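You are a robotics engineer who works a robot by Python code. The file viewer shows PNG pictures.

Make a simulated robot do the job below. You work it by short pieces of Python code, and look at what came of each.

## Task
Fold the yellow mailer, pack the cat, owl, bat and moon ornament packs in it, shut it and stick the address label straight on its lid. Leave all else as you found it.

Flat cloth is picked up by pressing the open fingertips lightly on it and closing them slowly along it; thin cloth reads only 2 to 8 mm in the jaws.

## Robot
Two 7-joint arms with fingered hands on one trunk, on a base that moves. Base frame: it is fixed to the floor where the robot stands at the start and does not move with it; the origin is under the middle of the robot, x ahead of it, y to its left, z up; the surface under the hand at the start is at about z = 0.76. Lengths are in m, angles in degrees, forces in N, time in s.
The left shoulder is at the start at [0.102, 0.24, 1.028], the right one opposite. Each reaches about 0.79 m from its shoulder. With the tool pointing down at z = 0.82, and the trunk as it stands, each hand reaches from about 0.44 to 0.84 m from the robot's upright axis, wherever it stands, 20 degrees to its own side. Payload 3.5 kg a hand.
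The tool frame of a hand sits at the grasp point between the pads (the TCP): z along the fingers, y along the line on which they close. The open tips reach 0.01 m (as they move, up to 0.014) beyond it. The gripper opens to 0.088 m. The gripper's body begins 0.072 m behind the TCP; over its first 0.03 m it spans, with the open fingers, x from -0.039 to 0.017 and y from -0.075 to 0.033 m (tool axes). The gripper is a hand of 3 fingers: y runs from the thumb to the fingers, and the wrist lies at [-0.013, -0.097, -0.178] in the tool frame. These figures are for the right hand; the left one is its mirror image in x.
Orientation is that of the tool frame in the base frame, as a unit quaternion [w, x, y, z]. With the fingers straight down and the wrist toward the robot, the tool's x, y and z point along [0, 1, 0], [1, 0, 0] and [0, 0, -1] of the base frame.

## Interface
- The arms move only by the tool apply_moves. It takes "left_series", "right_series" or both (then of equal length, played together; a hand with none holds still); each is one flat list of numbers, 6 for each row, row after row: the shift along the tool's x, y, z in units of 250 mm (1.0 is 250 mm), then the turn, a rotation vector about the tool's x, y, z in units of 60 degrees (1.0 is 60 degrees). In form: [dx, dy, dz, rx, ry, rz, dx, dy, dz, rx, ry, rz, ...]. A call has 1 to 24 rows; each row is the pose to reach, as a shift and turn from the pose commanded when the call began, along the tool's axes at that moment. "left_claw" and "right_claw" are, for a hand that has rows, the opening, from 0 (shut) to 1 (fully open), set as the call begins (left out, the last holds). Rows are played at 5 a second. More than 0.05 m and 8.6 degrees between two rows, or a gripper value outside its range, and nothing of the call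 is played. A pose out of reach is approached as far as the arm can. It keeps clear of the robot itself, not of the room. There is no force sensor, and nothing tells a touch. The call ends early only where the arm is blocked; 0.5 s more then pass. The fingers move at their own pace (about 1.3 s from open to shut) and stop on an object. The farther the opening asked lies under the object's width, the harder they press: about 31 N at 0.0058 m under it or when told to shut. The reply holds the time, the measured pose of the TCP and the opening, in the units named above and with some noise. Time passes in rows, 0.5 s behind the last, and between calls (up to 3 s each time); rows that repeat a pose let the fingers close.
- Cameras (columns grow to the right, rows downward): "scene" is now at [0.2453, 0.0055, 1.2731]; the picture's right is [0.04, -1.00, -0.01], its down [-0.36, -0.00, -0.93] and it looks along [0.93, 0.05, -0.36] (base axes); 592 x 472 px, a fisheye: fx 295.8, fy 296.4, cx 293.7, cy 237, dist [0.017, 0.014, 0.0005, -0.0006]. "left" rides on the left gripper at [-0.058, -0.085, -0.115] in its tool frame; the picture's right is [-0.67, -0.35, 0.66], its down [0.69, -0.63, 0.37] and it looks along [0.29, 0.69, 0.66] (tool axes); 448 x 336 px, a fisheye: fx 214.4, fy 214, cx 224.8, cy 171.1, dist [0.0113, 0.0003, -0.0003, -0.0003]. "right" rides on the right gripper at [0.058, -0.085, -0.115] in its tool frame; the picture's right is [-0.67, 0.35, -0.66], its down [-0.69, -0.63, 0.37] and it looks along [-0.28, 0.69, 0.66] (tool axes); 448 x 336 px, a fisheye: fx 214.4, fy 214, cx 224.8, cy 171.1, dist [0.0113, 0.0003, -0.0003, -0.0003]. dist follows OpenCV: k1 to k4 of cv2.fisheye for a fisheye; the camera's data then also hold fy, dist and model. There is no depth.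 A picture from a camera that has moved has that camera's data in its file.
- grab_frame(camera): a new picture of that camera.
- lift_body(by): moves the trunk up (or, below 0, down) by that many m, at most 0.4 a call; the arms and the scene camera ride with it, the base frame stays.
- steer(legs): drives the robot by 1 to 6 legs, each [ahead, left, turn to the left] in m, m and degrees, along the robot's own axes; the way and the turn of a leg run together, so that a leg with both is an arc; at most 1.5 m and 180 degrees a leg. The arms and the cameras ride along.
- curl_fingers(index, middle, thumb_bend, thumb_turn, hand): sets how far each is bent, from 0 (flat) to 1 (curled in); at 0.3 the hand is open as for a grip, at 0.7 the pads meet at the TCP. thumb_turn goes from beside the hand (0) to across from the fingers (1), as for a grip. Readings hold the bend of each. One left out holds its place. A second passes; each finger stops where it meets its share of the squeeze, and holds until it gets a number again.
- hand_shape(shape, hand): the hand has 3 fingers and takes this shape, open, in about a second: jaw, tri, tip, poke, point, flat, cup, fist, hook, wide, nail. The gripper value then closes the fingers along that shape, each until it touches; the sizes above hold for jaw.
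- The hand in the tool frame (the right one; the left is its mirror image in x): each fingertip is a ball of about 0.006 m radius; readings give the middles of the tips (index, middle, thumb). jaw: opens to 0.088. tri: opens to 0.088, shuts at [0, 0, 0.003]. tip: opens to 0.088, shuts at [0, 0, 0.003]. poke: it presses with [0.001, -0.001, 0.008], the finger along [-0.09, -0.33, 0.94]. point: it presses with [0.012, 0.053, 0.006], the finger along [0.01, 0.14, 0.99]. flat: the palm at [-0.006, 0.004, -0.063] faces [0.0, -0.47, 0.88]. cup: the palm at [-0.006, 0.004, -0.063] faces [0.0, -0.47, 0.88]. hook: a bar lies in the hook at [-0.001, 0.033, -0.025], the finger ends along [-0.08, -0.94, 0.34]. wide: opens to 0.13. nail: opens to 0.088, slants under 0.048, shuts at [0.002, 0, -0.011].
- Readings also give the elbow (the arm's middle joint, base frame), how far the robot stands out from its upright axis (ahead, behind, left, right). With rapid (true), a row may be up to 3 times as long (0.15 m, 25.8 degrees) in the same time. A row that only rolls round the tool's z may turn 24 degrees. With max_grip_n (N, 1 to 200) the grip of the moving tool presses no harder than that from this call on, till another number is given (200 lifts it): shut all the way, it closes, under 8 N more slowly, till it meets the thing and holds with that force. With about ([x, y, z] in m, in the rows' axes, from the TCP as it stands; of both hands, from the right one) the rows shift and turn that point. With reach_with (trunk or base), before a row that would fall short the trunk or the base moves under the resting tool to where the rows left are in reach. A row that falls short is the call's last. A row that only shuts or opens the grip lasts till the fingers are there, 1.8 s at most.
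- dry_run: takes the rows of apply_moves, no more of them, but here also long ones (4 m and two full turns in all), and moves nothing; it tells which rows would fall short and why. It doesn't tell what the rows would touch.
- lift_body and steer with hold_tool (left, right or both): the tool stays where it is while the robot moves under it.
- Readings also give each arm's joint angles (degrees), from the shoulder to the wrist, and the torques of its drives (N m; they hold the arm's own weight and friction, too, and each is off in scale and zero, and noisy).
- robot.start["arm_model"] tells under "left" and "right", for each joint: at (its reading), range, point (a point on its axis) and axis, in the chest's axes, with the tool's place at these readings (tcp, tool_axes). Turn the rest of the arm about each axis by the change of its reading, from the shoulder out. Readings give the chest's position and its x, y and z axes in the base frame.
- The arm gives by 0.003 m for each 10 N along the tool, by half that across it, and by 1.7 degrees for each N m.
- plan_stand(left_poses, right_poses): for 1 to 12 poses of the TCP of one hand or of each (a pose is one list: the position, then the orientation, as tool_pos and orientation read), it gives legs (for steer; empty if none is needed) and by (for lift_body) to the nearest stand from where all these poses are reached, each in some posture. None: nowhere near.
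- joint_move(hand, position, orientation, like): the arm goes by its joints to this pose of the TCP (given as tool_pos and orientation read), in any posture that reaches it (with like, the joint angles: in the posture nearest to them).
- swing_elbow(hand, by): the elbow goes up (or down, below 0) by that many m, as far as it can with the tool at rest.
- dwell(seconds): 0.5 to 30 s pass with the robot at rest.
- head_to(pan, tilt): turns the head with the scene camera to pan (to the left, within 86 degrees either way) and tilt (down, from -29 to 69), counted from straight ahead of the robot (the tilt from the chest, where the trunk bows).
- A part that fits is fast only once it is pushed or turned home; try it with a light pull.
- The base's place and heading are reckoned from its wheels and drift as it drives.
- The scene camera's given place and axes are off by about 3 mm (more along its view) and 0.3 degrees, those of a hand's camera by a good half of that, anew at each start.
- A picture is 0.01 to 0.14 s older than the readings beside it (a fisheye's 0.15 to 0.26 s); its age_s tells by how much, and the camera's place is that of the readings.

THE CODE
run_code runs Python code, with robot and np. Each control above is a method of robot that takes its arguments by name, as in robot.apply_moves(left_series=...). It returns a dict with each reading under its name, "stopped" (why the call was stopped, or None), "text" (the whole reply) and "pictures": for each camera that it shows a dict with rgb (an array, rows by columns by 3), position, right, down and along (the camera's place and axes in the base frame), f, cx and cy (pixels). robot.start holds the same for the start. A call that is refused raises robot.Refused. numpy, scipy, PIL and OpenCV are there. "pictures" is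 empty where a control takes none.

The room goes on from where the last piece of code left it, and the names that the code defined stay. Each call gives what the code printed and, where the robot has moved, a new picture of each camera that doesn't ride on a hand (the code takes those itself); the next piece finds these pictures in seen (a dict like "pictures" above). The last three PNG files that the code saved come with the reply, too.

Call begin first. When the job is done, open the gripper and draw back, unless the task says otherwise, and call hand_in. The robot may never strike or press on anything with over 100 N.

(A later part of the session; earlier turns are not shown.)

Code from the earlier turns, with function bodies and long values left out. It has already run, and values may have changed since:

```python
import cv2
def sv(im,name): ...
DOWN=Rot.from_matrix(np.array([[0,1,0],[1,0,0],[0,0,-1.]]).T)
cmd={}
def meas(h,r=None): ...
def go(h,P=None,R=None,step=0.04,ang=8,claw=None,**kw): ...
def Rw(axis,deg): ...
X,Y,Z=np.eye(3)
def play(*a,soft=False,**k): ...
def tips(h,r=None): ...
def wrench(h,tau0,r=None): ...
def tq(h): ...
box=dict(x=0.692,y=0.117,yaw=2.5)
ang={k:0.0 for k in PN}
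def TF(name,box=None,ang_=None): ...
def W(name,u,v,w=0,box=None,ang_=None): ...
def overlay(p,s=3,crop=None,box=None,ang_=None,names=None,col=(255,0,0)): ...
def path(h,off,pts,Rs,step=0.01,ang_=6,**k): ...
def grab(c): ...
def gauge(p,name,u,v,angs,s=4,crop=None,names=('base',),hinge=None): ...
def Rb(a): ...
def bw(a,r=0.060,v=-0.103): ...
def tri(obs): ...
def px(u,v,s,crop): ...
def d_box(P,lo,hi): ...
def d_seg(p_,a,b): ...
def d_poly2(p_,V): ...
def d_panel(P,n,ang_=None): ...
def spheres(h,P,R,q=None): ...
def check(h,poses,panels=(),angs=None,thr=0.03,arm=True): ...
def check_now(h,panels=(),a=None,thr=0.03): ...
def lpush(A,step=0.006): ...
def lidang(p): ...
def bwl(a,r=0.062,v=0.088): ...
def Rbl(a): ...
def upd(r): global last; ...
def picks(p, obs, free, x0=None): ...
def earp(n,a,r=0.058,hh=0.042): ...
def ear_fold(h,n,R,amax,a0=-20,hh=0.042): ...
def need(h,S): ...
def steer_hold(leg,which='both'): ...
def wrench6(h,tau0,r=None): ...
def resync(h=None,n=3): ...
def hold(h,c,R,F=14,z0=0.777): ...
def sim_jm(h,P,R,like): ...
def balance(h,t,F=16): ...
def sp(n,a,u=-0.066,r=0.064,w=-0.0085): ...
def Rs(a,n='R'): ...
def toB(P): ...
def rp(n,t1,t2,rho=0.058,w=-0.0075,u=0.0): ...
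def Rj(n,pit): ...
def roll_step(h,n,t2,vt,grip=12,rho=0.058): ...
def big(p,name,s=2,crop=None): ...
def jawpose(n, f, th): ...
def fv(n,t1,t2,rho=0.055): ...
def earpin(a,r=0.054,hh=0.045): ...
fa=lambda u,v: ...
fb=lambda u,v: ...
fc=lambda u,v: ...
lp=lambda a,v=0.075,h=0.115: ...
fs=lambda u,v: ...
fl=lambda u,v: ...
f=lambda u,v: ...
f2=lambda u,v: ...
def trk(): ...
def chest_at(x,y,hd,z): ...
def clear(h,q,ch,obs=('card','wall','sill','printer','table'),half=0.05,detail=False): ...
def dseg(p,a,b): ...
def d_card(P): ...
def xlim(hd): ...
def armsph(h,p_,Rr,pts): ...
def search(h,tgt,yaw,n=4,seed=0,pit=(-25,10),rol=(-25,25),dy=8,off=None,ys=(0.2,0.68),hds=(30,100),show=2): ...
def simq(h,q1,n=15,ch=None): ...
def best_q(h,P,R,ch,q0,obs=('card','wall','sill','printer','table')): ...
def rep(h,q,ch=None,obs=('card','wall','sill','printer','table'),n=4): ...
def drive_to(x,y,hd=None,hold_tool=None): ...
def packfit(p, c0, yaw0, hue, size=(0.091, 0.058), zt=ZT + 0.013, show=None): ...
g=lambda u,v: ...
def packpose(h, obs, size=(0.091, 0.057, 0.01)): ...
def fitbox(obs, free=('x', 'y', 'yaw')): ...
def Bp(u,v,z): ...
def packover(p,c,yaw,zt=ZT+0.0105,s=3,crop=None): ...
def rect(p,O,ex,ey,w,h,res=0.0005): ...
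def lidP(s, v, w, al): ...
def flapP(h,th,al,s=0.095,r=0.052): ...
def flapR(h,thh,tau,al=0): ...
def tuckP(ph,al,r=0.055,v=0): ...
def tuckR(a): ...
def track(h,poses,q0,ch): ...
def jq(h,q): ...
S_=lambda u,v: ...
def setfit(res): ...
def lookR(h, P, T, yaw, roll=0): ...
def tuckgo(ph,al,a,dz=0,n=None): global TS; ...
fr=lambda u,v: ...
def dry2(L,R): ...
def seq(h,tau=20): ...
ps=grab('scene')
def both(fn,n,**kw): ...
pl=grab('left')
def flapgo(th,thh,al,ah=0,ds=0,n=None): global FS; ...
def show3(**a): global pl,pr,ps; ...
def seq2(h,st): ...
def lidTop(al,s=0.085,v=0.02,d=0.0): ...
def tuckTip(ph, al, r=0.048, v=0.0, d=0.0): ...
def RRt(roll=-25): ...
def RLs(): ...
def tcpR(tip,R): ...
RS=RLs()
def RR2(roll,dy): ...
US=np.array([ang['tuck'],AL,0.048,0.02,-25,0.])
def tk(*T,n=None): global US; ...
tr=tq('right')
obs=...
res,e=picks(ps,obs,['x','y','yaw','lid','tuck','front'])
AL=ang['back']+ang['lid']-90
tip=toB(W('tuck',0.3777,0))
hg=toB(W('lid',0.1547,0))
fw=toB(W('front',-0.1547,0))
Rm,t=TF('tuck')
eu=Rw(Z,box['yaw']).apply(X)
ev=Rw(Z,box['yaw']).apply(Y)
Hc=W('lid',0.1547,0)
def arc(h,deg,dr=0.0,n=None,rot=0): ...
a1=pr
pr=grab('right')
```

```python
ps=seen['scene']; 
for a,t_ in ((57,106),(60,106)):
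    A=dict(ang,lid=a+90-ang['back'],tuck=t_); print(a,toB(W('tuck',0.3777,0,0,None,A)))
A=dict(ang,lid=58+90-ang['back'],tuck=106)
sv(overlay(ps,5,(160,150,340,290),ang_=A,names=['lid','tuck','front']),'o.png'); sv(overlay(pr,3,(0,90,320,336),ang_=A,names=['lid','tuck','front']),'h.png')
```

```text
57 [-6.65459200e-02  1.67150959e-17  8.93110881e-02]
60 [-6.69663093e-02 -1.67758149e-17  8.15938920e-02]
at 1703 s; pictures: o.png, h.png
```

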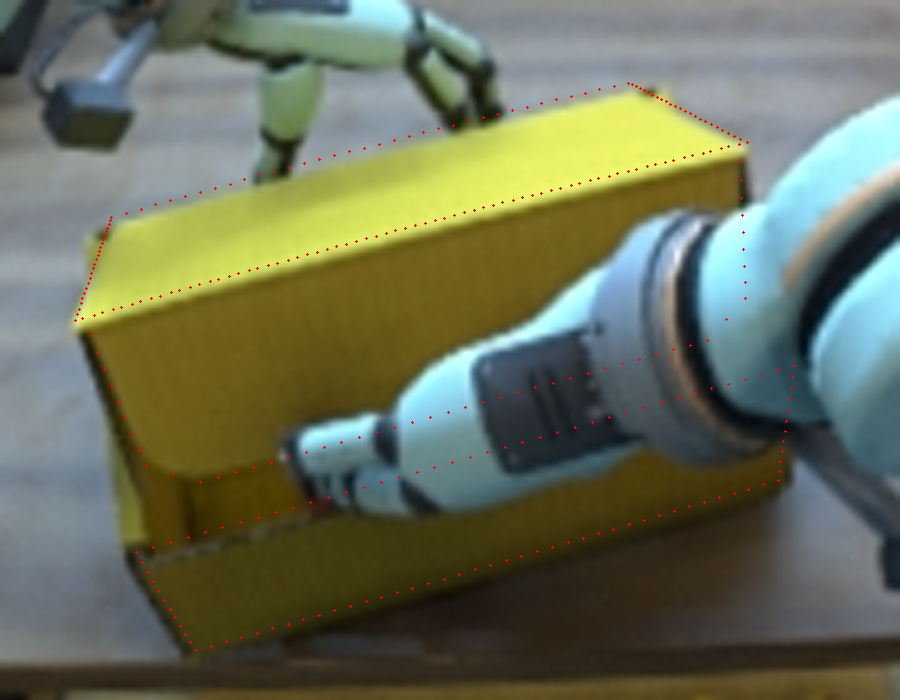

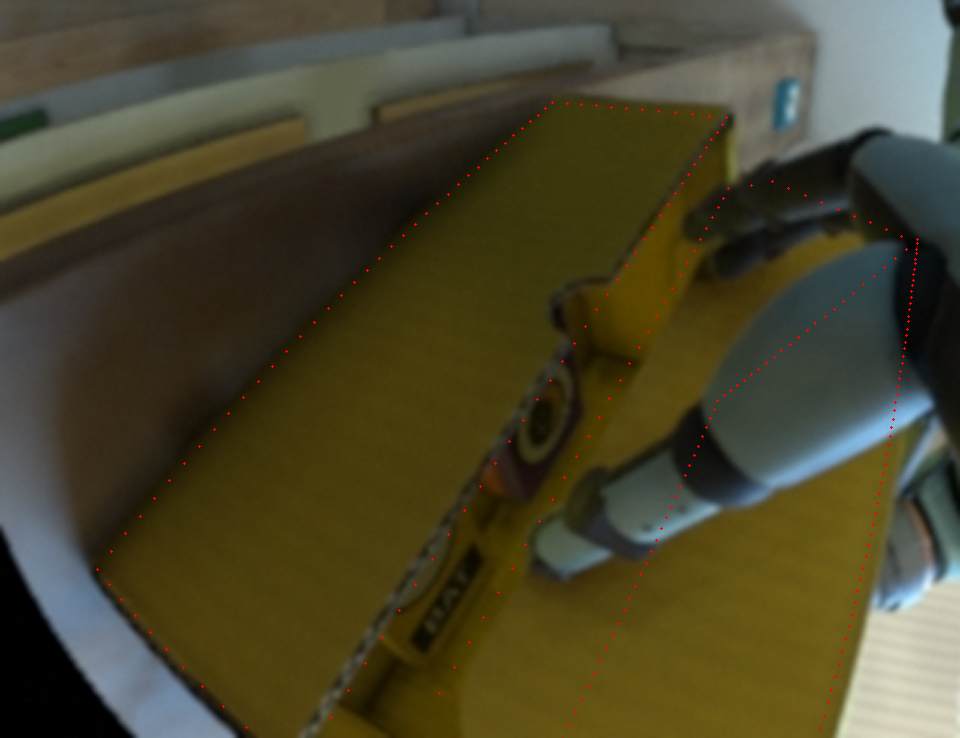

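```python
go('right',cmd['right'][0]-0.012*eu+[0,0,0.016],step=0.004,verbose=False)
go('right',cmd['right'][0]-0.028*eu+[0,0,0.04],step=0.006)
go('left',Bp(0.096,0.0,0.90),step=0.02,verbose=False)
go('left',Bp(0.06,0.0,0.91),step=0.02)
ang['tuck']=78; ang['lid']=53+90-ang['back']
show3()
```

```text
right at [0.4784 0.074  0.9121] err mm [ 0.6 -0.8 -3. ] ang [-0.3 -0.3  0.3] gap 0.086
left at [0.6418 0.1348 0.9071] err mm [-0.5 -0.3 -2.9] ang [-0.   0.1  0.1] gap 0.0849
at 1709 s; pictures: scene, h.png, o.png
```

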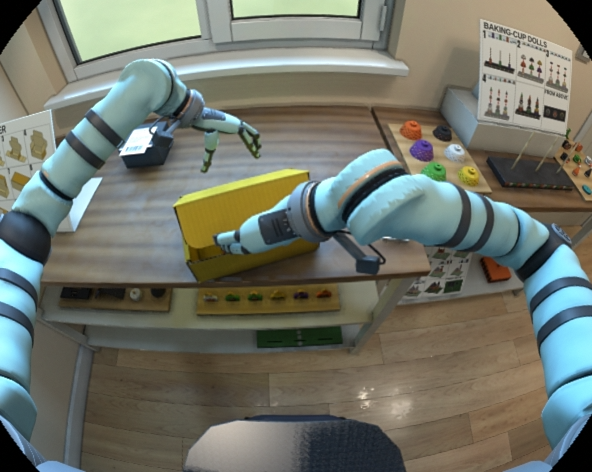

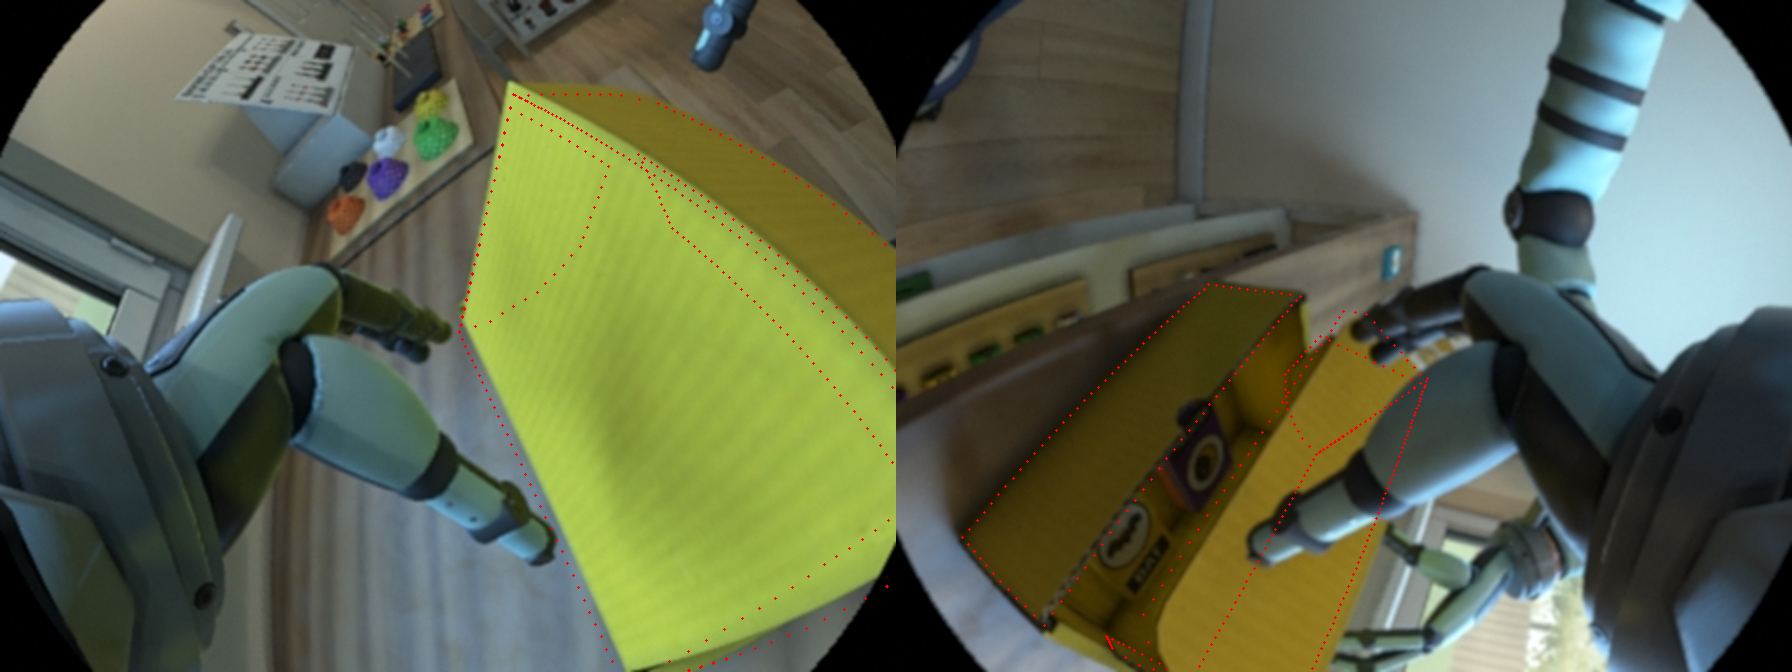

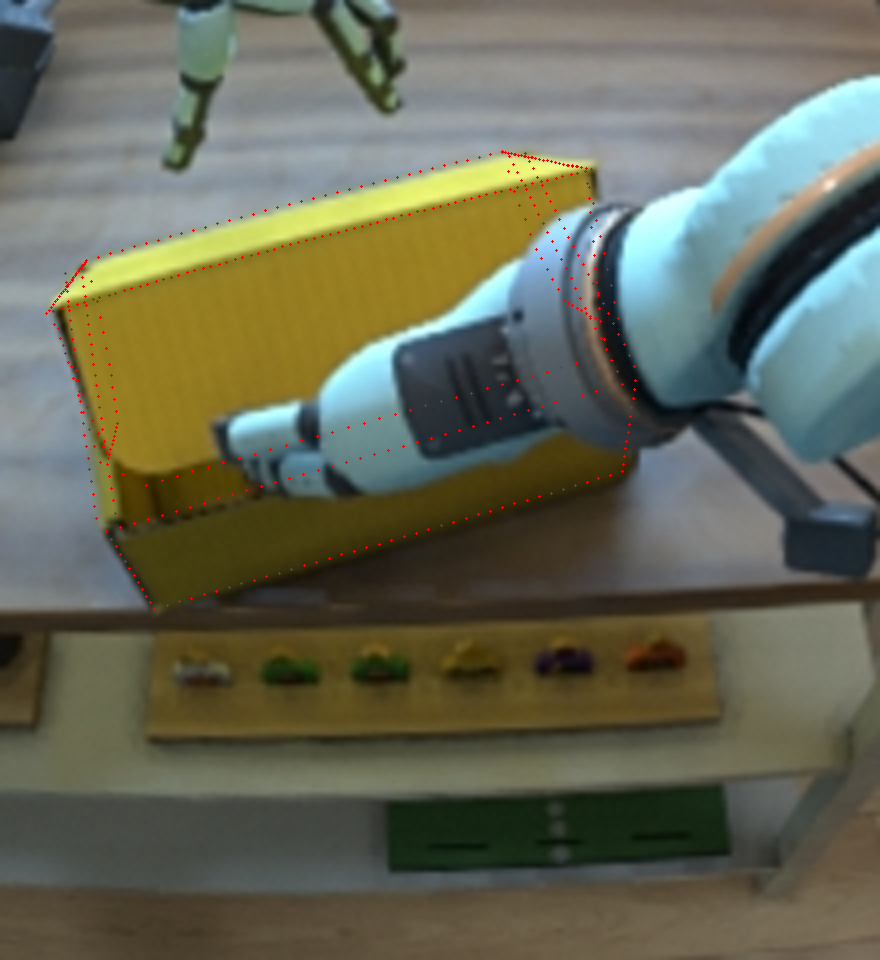

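```python
box['y']-=0.002; AL=51.5; ang['lid']=AL+90-ang['back']; ang['tuck']=76; Hc=W('lid',0.1547,0)
RS2=Rw(Z,box['yaw']-90+3)*DOWN
def lidTCP(al,s=0.05,d=0): return lidP(s,0,-0.0075-d,al)-RS2.apply([-0.002,0,0.003])
go('left',lidTCP(AL,d=0.012),RS2,step=0.012)
tl=tq('left')
def ltip():
    Rm,t=TF('lid'); return [(Rm.T@(q_-t)-[0.1547,0,0]).round(4) for q_ in tips('left')]
go('left',lidTCP(AL,d=0.003),RS2,step=0.004,verbose=False); print(wrench('left',tl).round(1),ltip())
for a in (52,54,56):
    go('left',lidTCP(a),RS2,step=0.002,verbose=False); print(a,wrench('left',tl).round(1),ltip())
show3(lid=54+90-ang['back'])
```

```text
left at [0.6385 0.1337 0.8848] err mm [ 0.4  2.  -3.2] ang [-0.2  0.2 -0.1] gap 0.0849
[ 2.  -1.8 -1. ] [array([ 0.0488, -0.0466, -0.0075]), array([ 0.037 , -0.0497, -0.017 ]), array([ 0.0497,  0.0519, -0.009 ])]
52 [ 2.9 -2.3 -1.4] [array([ 0.0495, -0.0465, -0.0058]), array([ 0.0376, -0.0496, -0.0153]), array([ 0.0504,  0.052 , -0.0074])]
54 [ 3.1 -0.7 -0.3] [array([ 0.0502, -0.0479, -0.0028]), array([ 0.0383, -0.0511, -0.0123]), array([ 0.0511,  0.0505, -0.0044])]
56 [ 3.8 -1.4  0.7] [array([ 0.0497, -0.0489, -0.0018]), array([ 0.0388, -0.0509, -0.0109]), array([ 0.0514,  0.05  , -0.0046])]
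at 1712 s; pictures: scene, h.png, o.png
```

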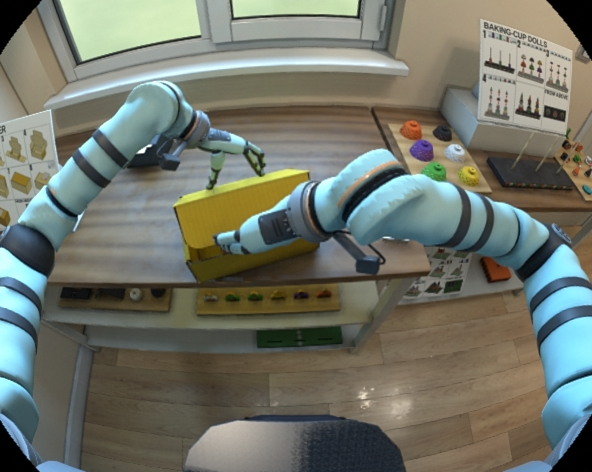

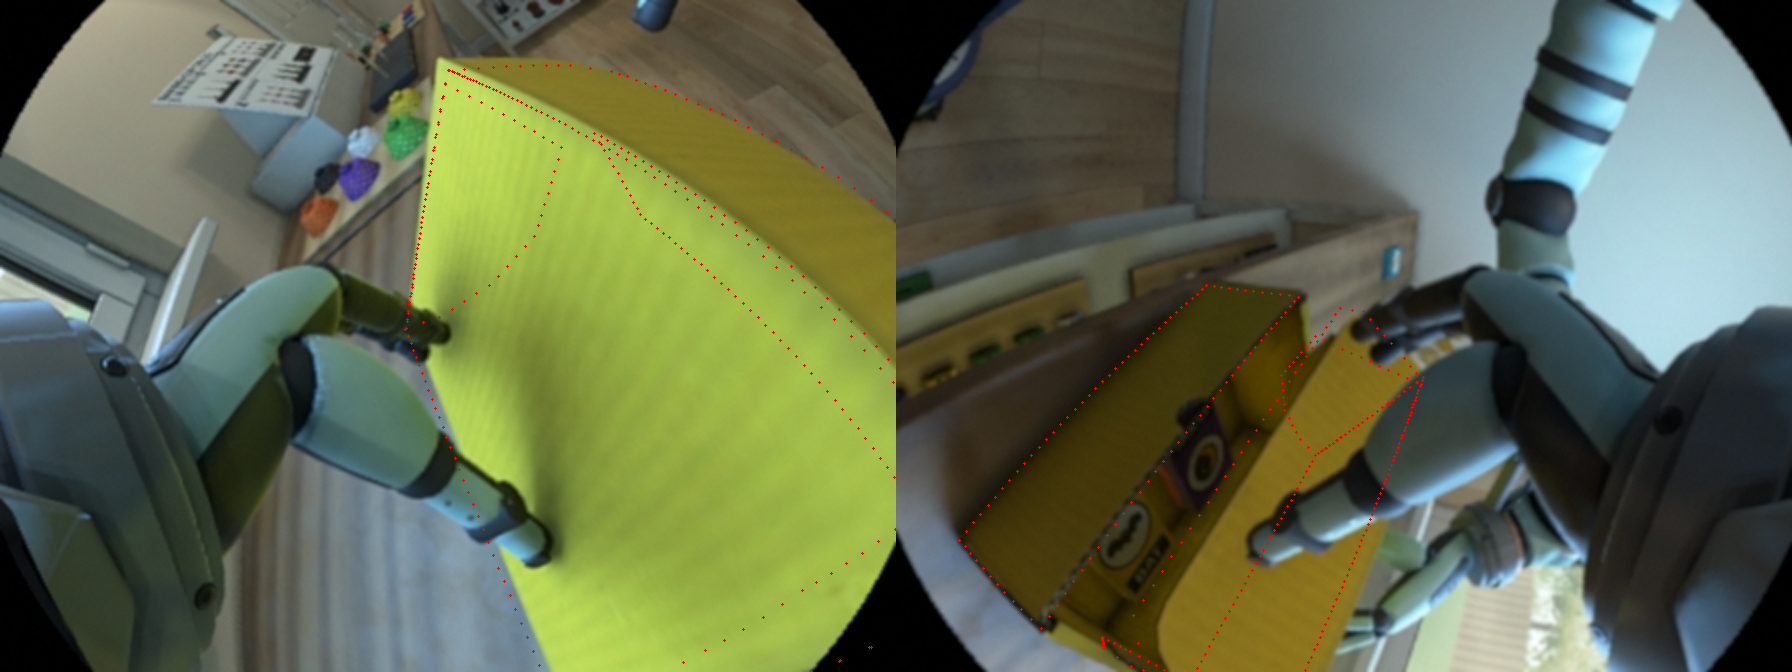

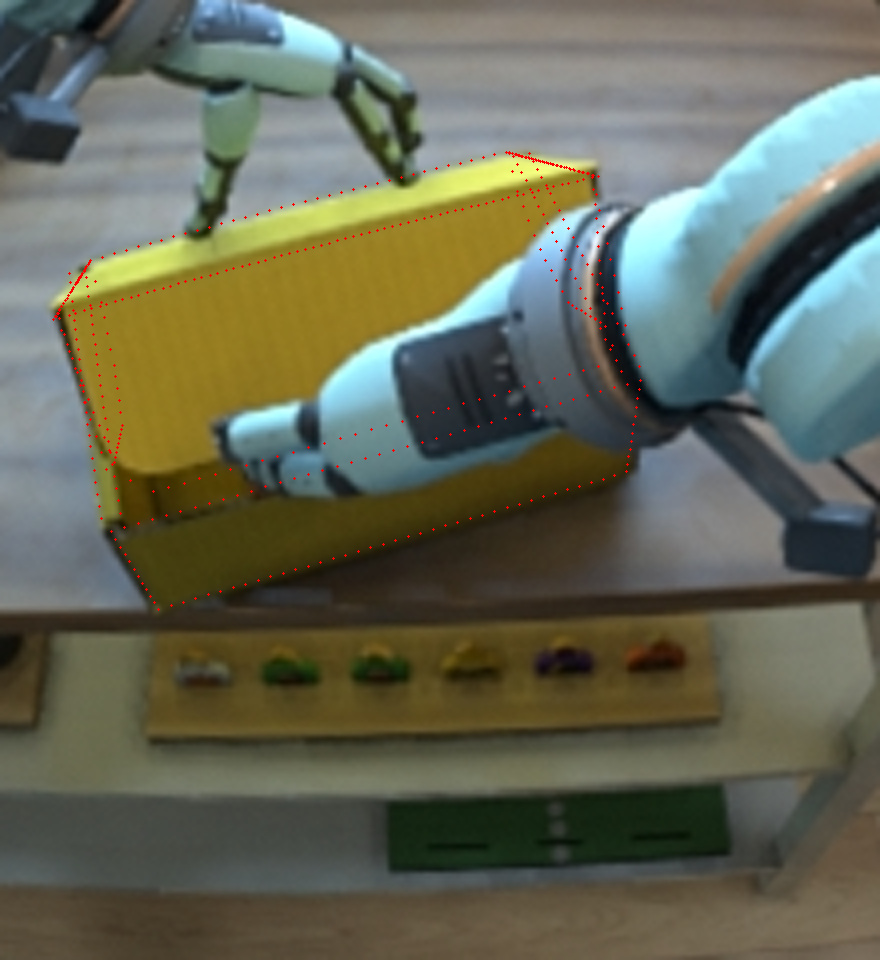

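```python
go('left',lidTCP(60),RS2,step=0.002,verbose=False); print(wrench('left',tl).round(1),ltip())
R_=RR2(-32,1); go('right',tcpR(tuckTip(76,53,0.04,0,0.012),R_),R_,step=0.01)
US=np.array([76,53,0.04,0.012,-32,1.]); tr=tq('right')
tk(76,53,0.04,0.0,-32,1); tk(90,54,0.04,0.0,-36,1.5); tk(103,55,0.04,0.0,-40,2)
print(wrench('left',tl).round(1),ltip())
show3(tuck=100,lid=56+90-ang['back'])
```

```text
[2.3 0.5 3. ] [array([ 0.0524, -0.0509,  0.001 ]), array([ 0.0403, -0.0504, -0.0082]), array([ 0.055 ,  0.0541, -0.0012])]
right at [0.5074 0.0831 0.9179] err mm [ 1.  -2.  -3.5] ang [-0.2 -0.1  0.3] gap 0.086
right at [0.5132 0.0851 0.9099] err mm [-0.3 -2.5 -2.2] ang [ 0.1 -0.2  0.4] gap 0.086
F [-3.2 -3.4  1.5] [array([-0.0821,  0.0467,  0.1435]), array([-0.0702,  0.0478,  0.1508]), array([-0.0751, -0.0525,  0.1474])]
right at [0.5167 0.0895 0.8988] err mm [-1.   0.4 -2.5] ang [ 0.  -0.2  0.4] gap 0.086
F [-3.4 -0.   1.9] [array([-0.0774,  0.0497,  0.1321]), array([-0.0649,  0.0523,  0.1402]), array([-0.0699, -0.0495,  0.1364])]
right at [0.522  0.0907 0.8919] err mm [-1.3 -0.3 -0.8] ang [-0.   0.1  0.2] gap 0.0791
F [-4.  -1.   2.4] [array([-0.0719,  0.049 ,  0.1251]), array([-0.0603,  0.0476,  0.1345]), array([-0.0653, -0.0511,  0.1295])]
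[ 4.2 -0.3  2.6] [array([ 0.0512, -0.0392,  0.0006]), array([ 0.0398, -0.0502, -0.0092]), array([ 0.0525,  0.0492, -0.0012])]
at 1719 s; pictures: scene, h.png, o.png
```

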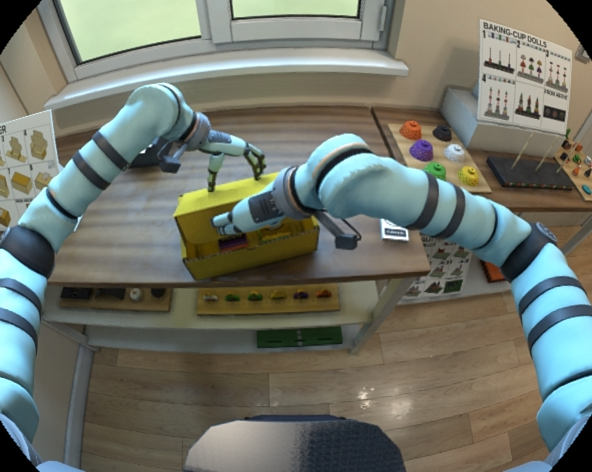

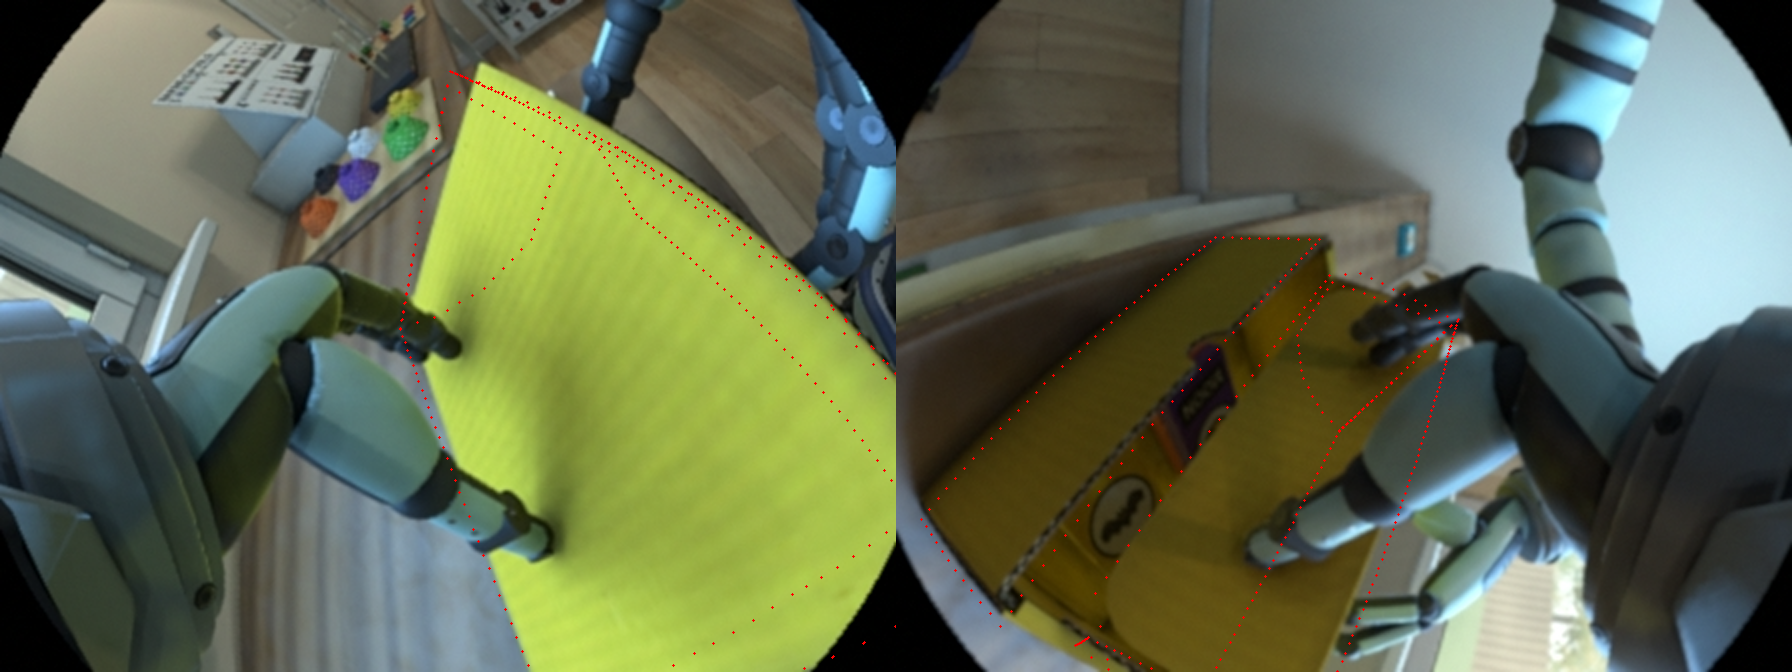

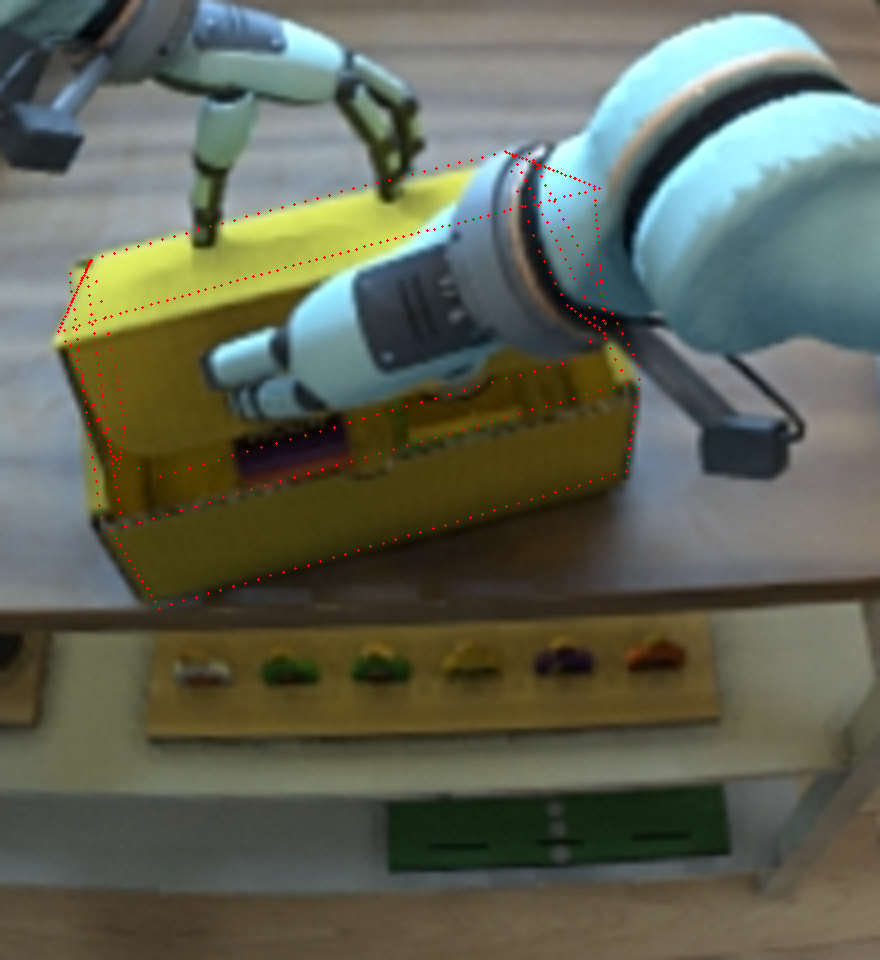

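```python
obs=[('front',-0.1547,0.119,S_(94,518),ps),('base',-0.078,0.120,S_(148,602),ps),('front',-0.1547,-0.119,S_(638,388),ps),('base',-0.078,-0.120,S_(628,483),ps),('lid',0.3047,0.1095,S_(55,344),ps),('lid',0.1547,0.1095,S_(87,263),ps),('tuck',0.3777,0.09,S_(145,455),ps),
('lid',0.3047,-0.1095,f2(479,63),pl),
('front',-0.1547,-0.119,fr(1005,603),pr),('base',-0.078,-0.121,fr(922,505),pr),('front',-0.1547,0.119,fr(1328,238),pr),('tuck',0.3777,-0.09,fr(1107,585),pr),('tuck',0.3777,0.09,fr(1322,288),pr)]
ang.update(tuck=100,lid=58+90-ang['back'])
res,e=picks(ps,obs,['x','y','yaw','lid','tuck','back']); print(res,e); setfit(res); AL=ang['back']+ang['lid']-90; print(AL)
tip=toB(W('tuck',0.3777,0)); hg=toB(W('lid',0.1547,0)); fw=toB(W('front',-0.1547,0)); print('tuck tip',tip,'hinge',hg,'front top',fw,'radius',np.linalg.norm(tip-hg),'room',np.linalg.norm(fw-hg)-0.003)
Rm,t=TF('tuck'); print([ (Rm.T@(q_-t)-[0.3047,0,0]).round(4) for q_ in tips('right')],ltip())
sv(overlay(pr,3,(0,90,320,336),names=['lid','tuck','front']),'h.png')
```

```text
{'x': 0.5845, 'y': 0.1173, 'yaw': 17.6356, 'lid': 55.5546, 'tuck': 116.1611, 'back': 91.6817} 3.1
57.2363
tuck tip [-5.96045397e-02 -5.89684120e-18  8.61271220e-02] hinge [ 7.49256084e-02 -2.85045144e-18  7.74666195e-02] front top [-8.03146740e-02 -2.04905778e-17  7.74373864e-02] radius 0.134808623826455 room 0.15224028518968172
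[array([ 0.0359,  0.0424, -0.0183]), array([ 0.0253,  0.0413, -0.0078]), array([ 0.0304, -0.0575, -0.0091])] [array([ 0.0453, -0.0423, -0.0081]), array([ 0.0327, -0.0528, -0.0169]), array([ 0.0487,  0.046 , -0.0085])]
at 1719 s; pictures: h.png
```

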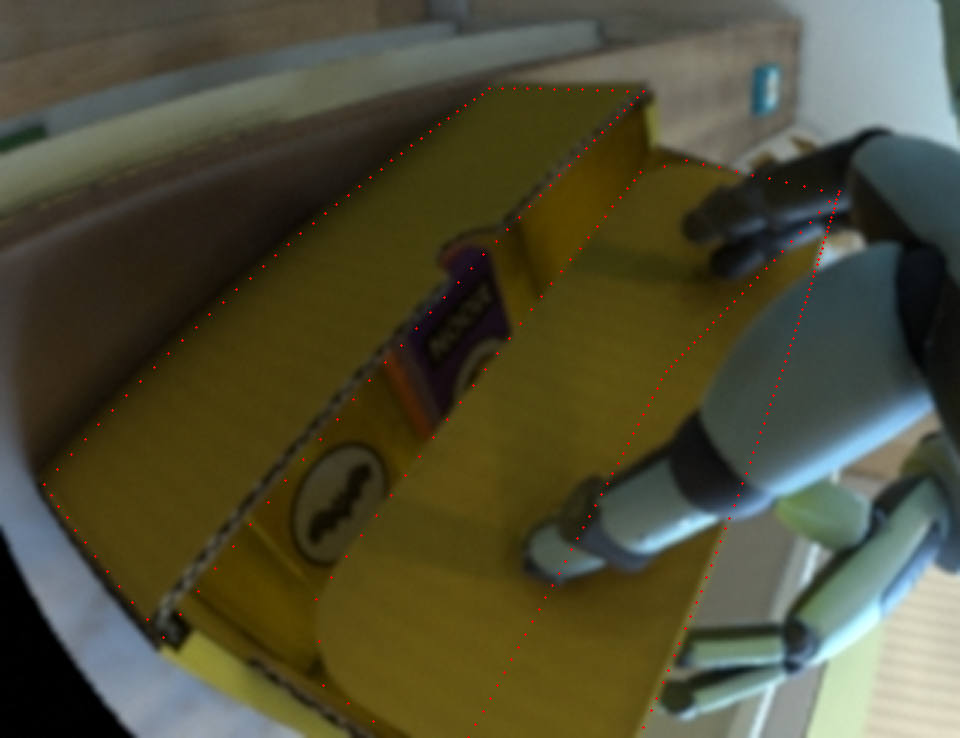

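```python
eu=Rw(Z,box['yaw']).apply(X); ev=Rw(Z,box['yaw']).apply(Y); Hc=W('lid',0.1547,0)
def arcS(h,deg,dr,n):
    P,R=cmd[h]; S=[]
    for k in range(1,n+1):
        d=Rw(ev,-deg*k/n).apply(P-Hc); rad=d-ev*(d@ev); S.append((Hc+d+rad/np.linalg.norm(rad)*dr*k/n,R))
    return S
play(L=arcS('left',10,0,8),R=arcS('right',8,0.002,8)); print(wrench('left',tl).round(1),[toB(t).round(4) for t in tips('right')])
a1=grab('right')
play(L=arcS('left',6,0,6),R=arcS('right',5,0.001,6)); print(wrench('left',tl).round(1),[toB(t).round(4) for t in tips('right')])
pr=grab('right'); sv(np.hstack([cv2.resize(q_['rgb'][90:336,0:290],None,fx=3,fy=3,interpolation=cv2.INTER_CUBIC) for q_ in (a1,pr)]),'h.png')
ps=grab('scene'); sv(overlay(ps,5,(160,150,340,290),ang_=dict(ang,lid=70+90-ang['back'],tuck=108),names=['lid','tuck','front']),'o.png')
```

```text
left at [0.6208 0.1264 0.8673] err mm [-0.2  0.5  0.3] ang [ 0.3  0.3 -0.1] gap 0.0739
right at [0.5153 0.0872 0.8694] err mm [-0.3 -1.4 -3.6] ang [-0.1  0.1 -0.1] gap 0.0753
[7.  0.8 3.7] [array([-0.0807,  0.0411,  0.1026]), array([-0.0697,  0.0433,  0.1116]), array([-0.0713, -0.0534,  0.1068])]
left at [0.6197 0.1252 0.8642] err mm [1.3 0.2 1.2] ang [-0.1 -0.  -0.1] gap 0.0751
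right at [0.5121 0.0876 0.8568] err mm [-0.3  0.1 -3.2] ang [-0.1 -0.1  0.1] gap 0.0756
[ 7.2 -0.1  5.1] [array([-0.0838,  0.0424,  0.0899]), array([-0.0729,  0.0447,  0.0989]), array([-0.0741, -0.052 ,  0.0943])]
at 1726 s; pictures: scene, h.png, o.png
```

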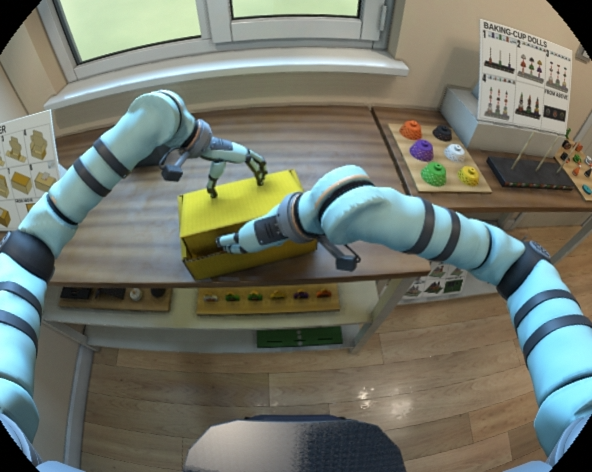

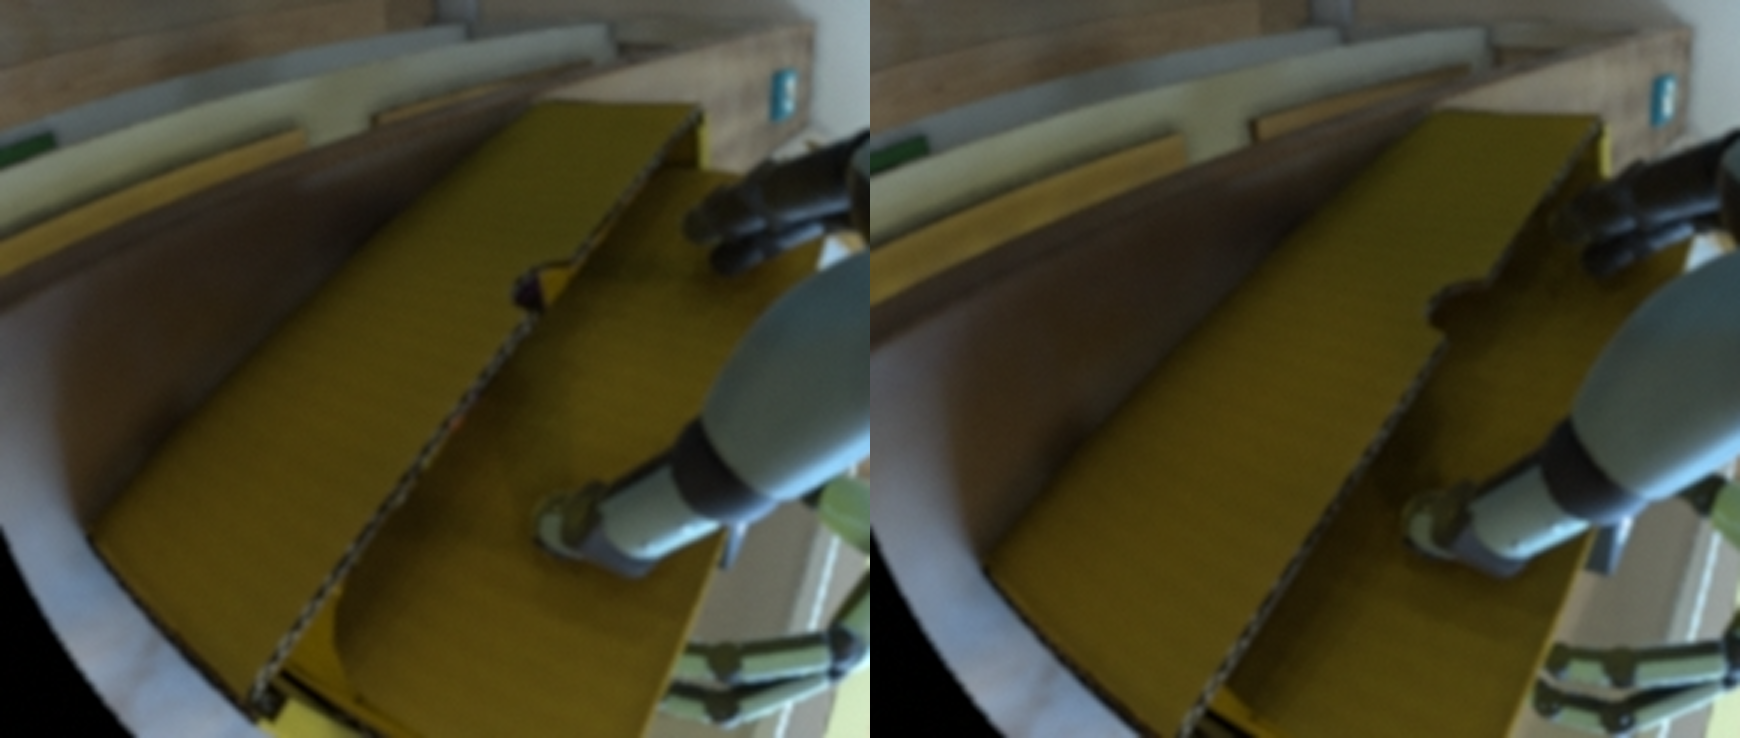

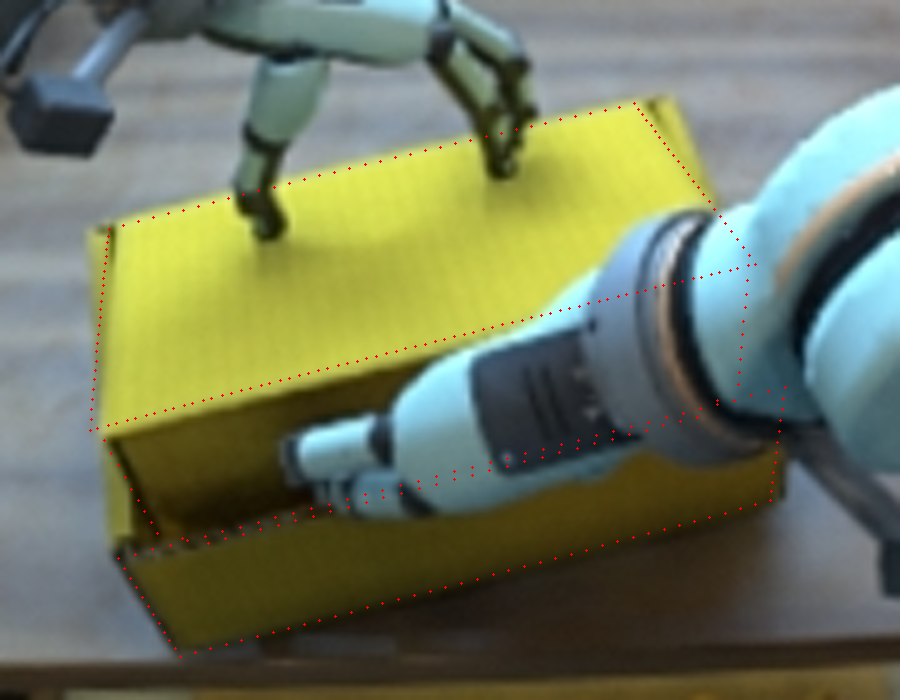

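```python
go('right',cmd['right'][0]-0.02*eu+[0,0,0.008],step=0.004,verbose=False)
go('right',cmd['right'][0]-0.02*eu-0.12*ev+[0,0,0.07],RR2(-25,-10),step=0.02)
go('left',cmd['left'][0]+[0,0,0.015],step=0.003,verbose=False)
go('left',cmd['left'][0]+0.12*ev-0.02*eu+[0,0,0.10],step=0.03)
ang.update(lid=69+90-ang['back'],tuck=100)
show3()
```

```text
right at [ 0.5115 -0.0404  0.9346] err mm [ 0.9 -1.5 -3.4] ang [-0.1 -0.1  0.1] gap 0.0837
left at [0.5651 0.2315 0.9769] err mm [ 2.1 -1.8 -1.1] ang [-0.1 -0.   0.1] gap 0.0869
at 1735 s; pictures: scene, h.png, o.png
```

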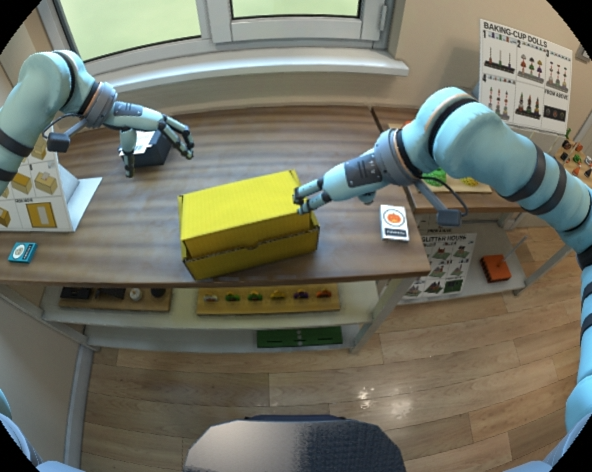

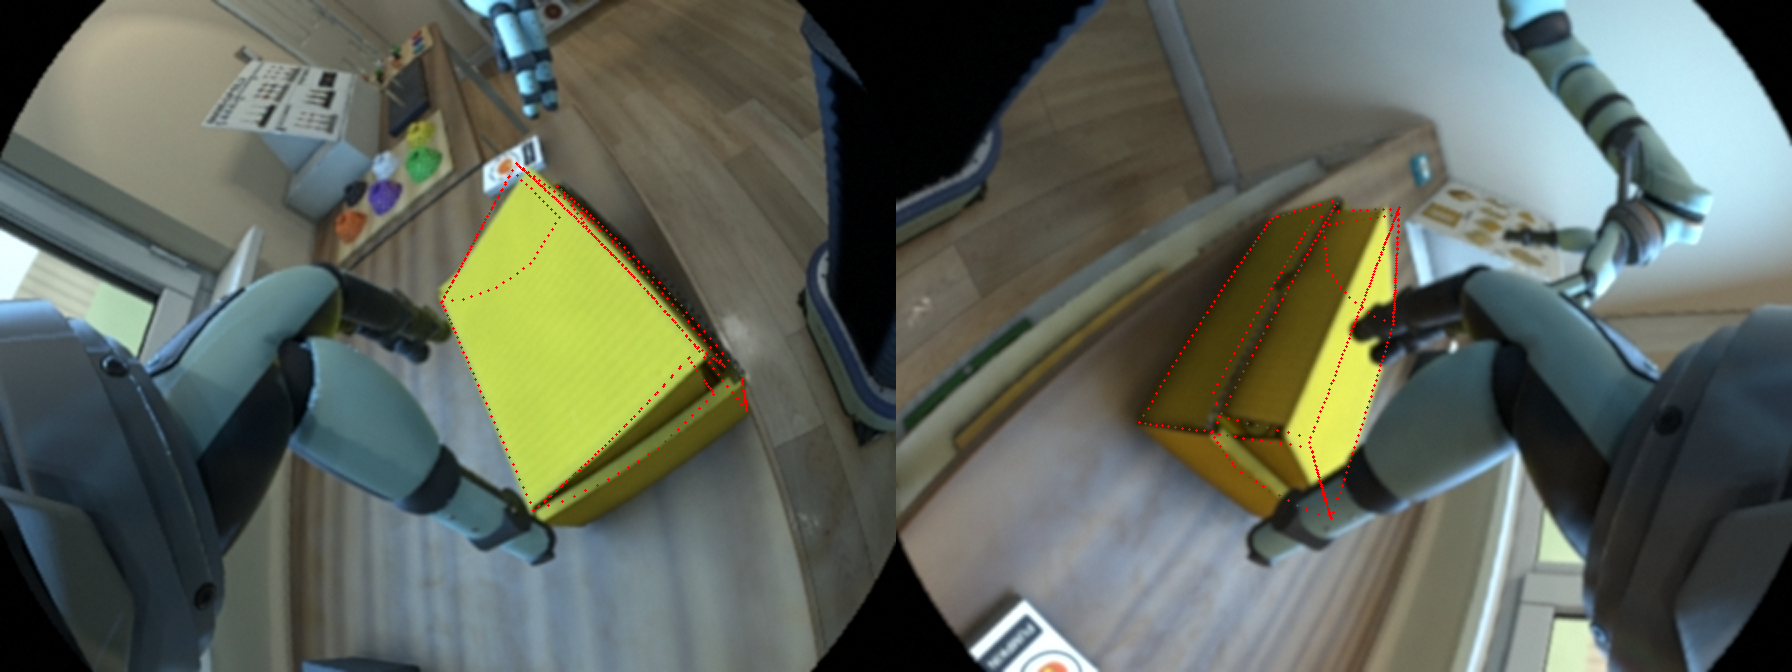

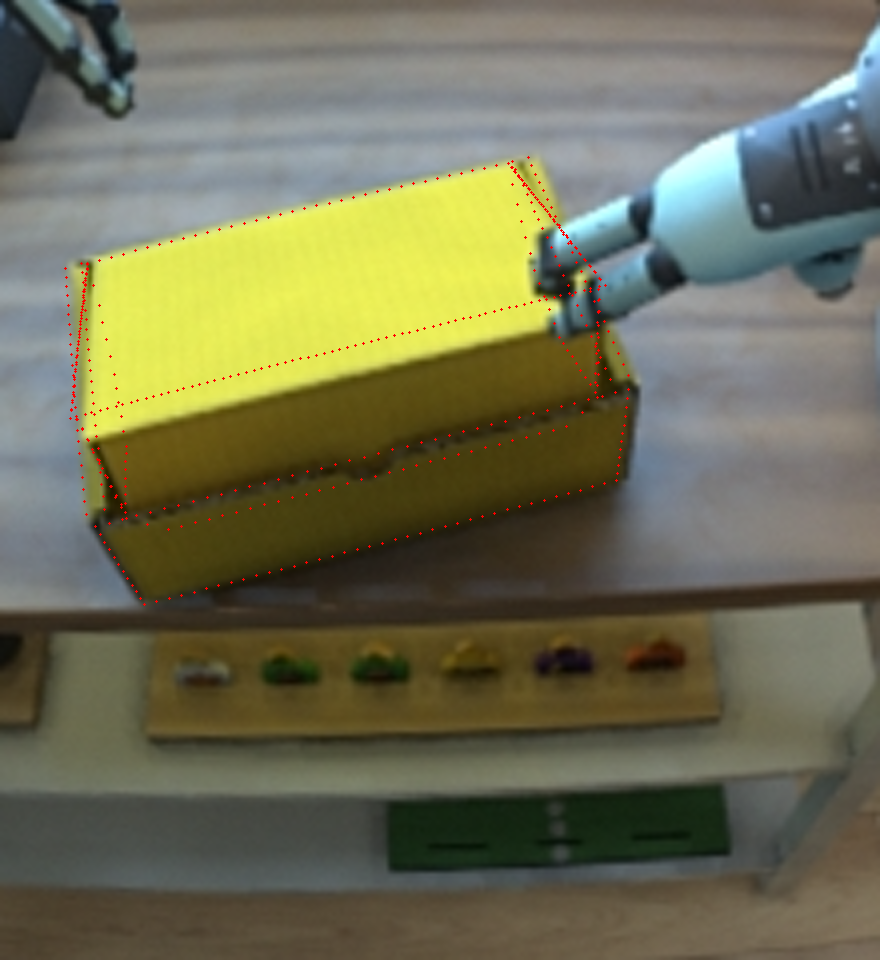

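```python
RPs=Rw(Z,box['yaw']+90)*Rw(X,-4)*DOWN
def pT(al,s=0.115,d=0): return lidP(s,0,-0.0075-d,al)-RPs.apply([0,0,0.003])
go('right',pT(74,d=0.05),RPs,step=0.03,verbose=False); go('right',pT(74,d=0.008),RPs,step=0.015,verbose=False)
tr=tq('right')
for a in (76,80,84,87,89):
    go('right',pT(a),RPs,step=0.003,verbose=False); F=wrench('right',tr); print(a,F.round(1),meas('right')[0].round(4),[toB(t)[2].round(4) for t in tips('right')])
    if F[2]>18: break
show3(lid=89+90-ang['back'],tuck=90)
```

```text
76 [-0.2 -1.9  2.7] [0.5516 0.1055 0.8748] [np.float64(0.1107), np.float64(0.1114), np.float64(0.1125)]
80 [-1.5 -2.   2.5] [0.5495 0.1063 0.8679] [np.float64(0.1012), np.float64(0.1045), np.float64(0.1056)]
84 [-0.  -1.9  2.8] [0.5467 0.1064 0.8595] [np.float64(0.0931), np.float64(0.0961), np.float64(0.0972)]
87 [ 0.4 -2.   2.1] [0.5467 0.1051 0.8541] [np.float64(0.0891), np.float64(0.0907), np.float64(0.0918)]
89 [-1.  -2.6  3.3] [0.5458 0.1039 0.849 ] [np.float64(0.0838), np.float64(0.0856), np.float64(0.0867)]
at 1744 s; pictures: scene, h.png, o.png
```

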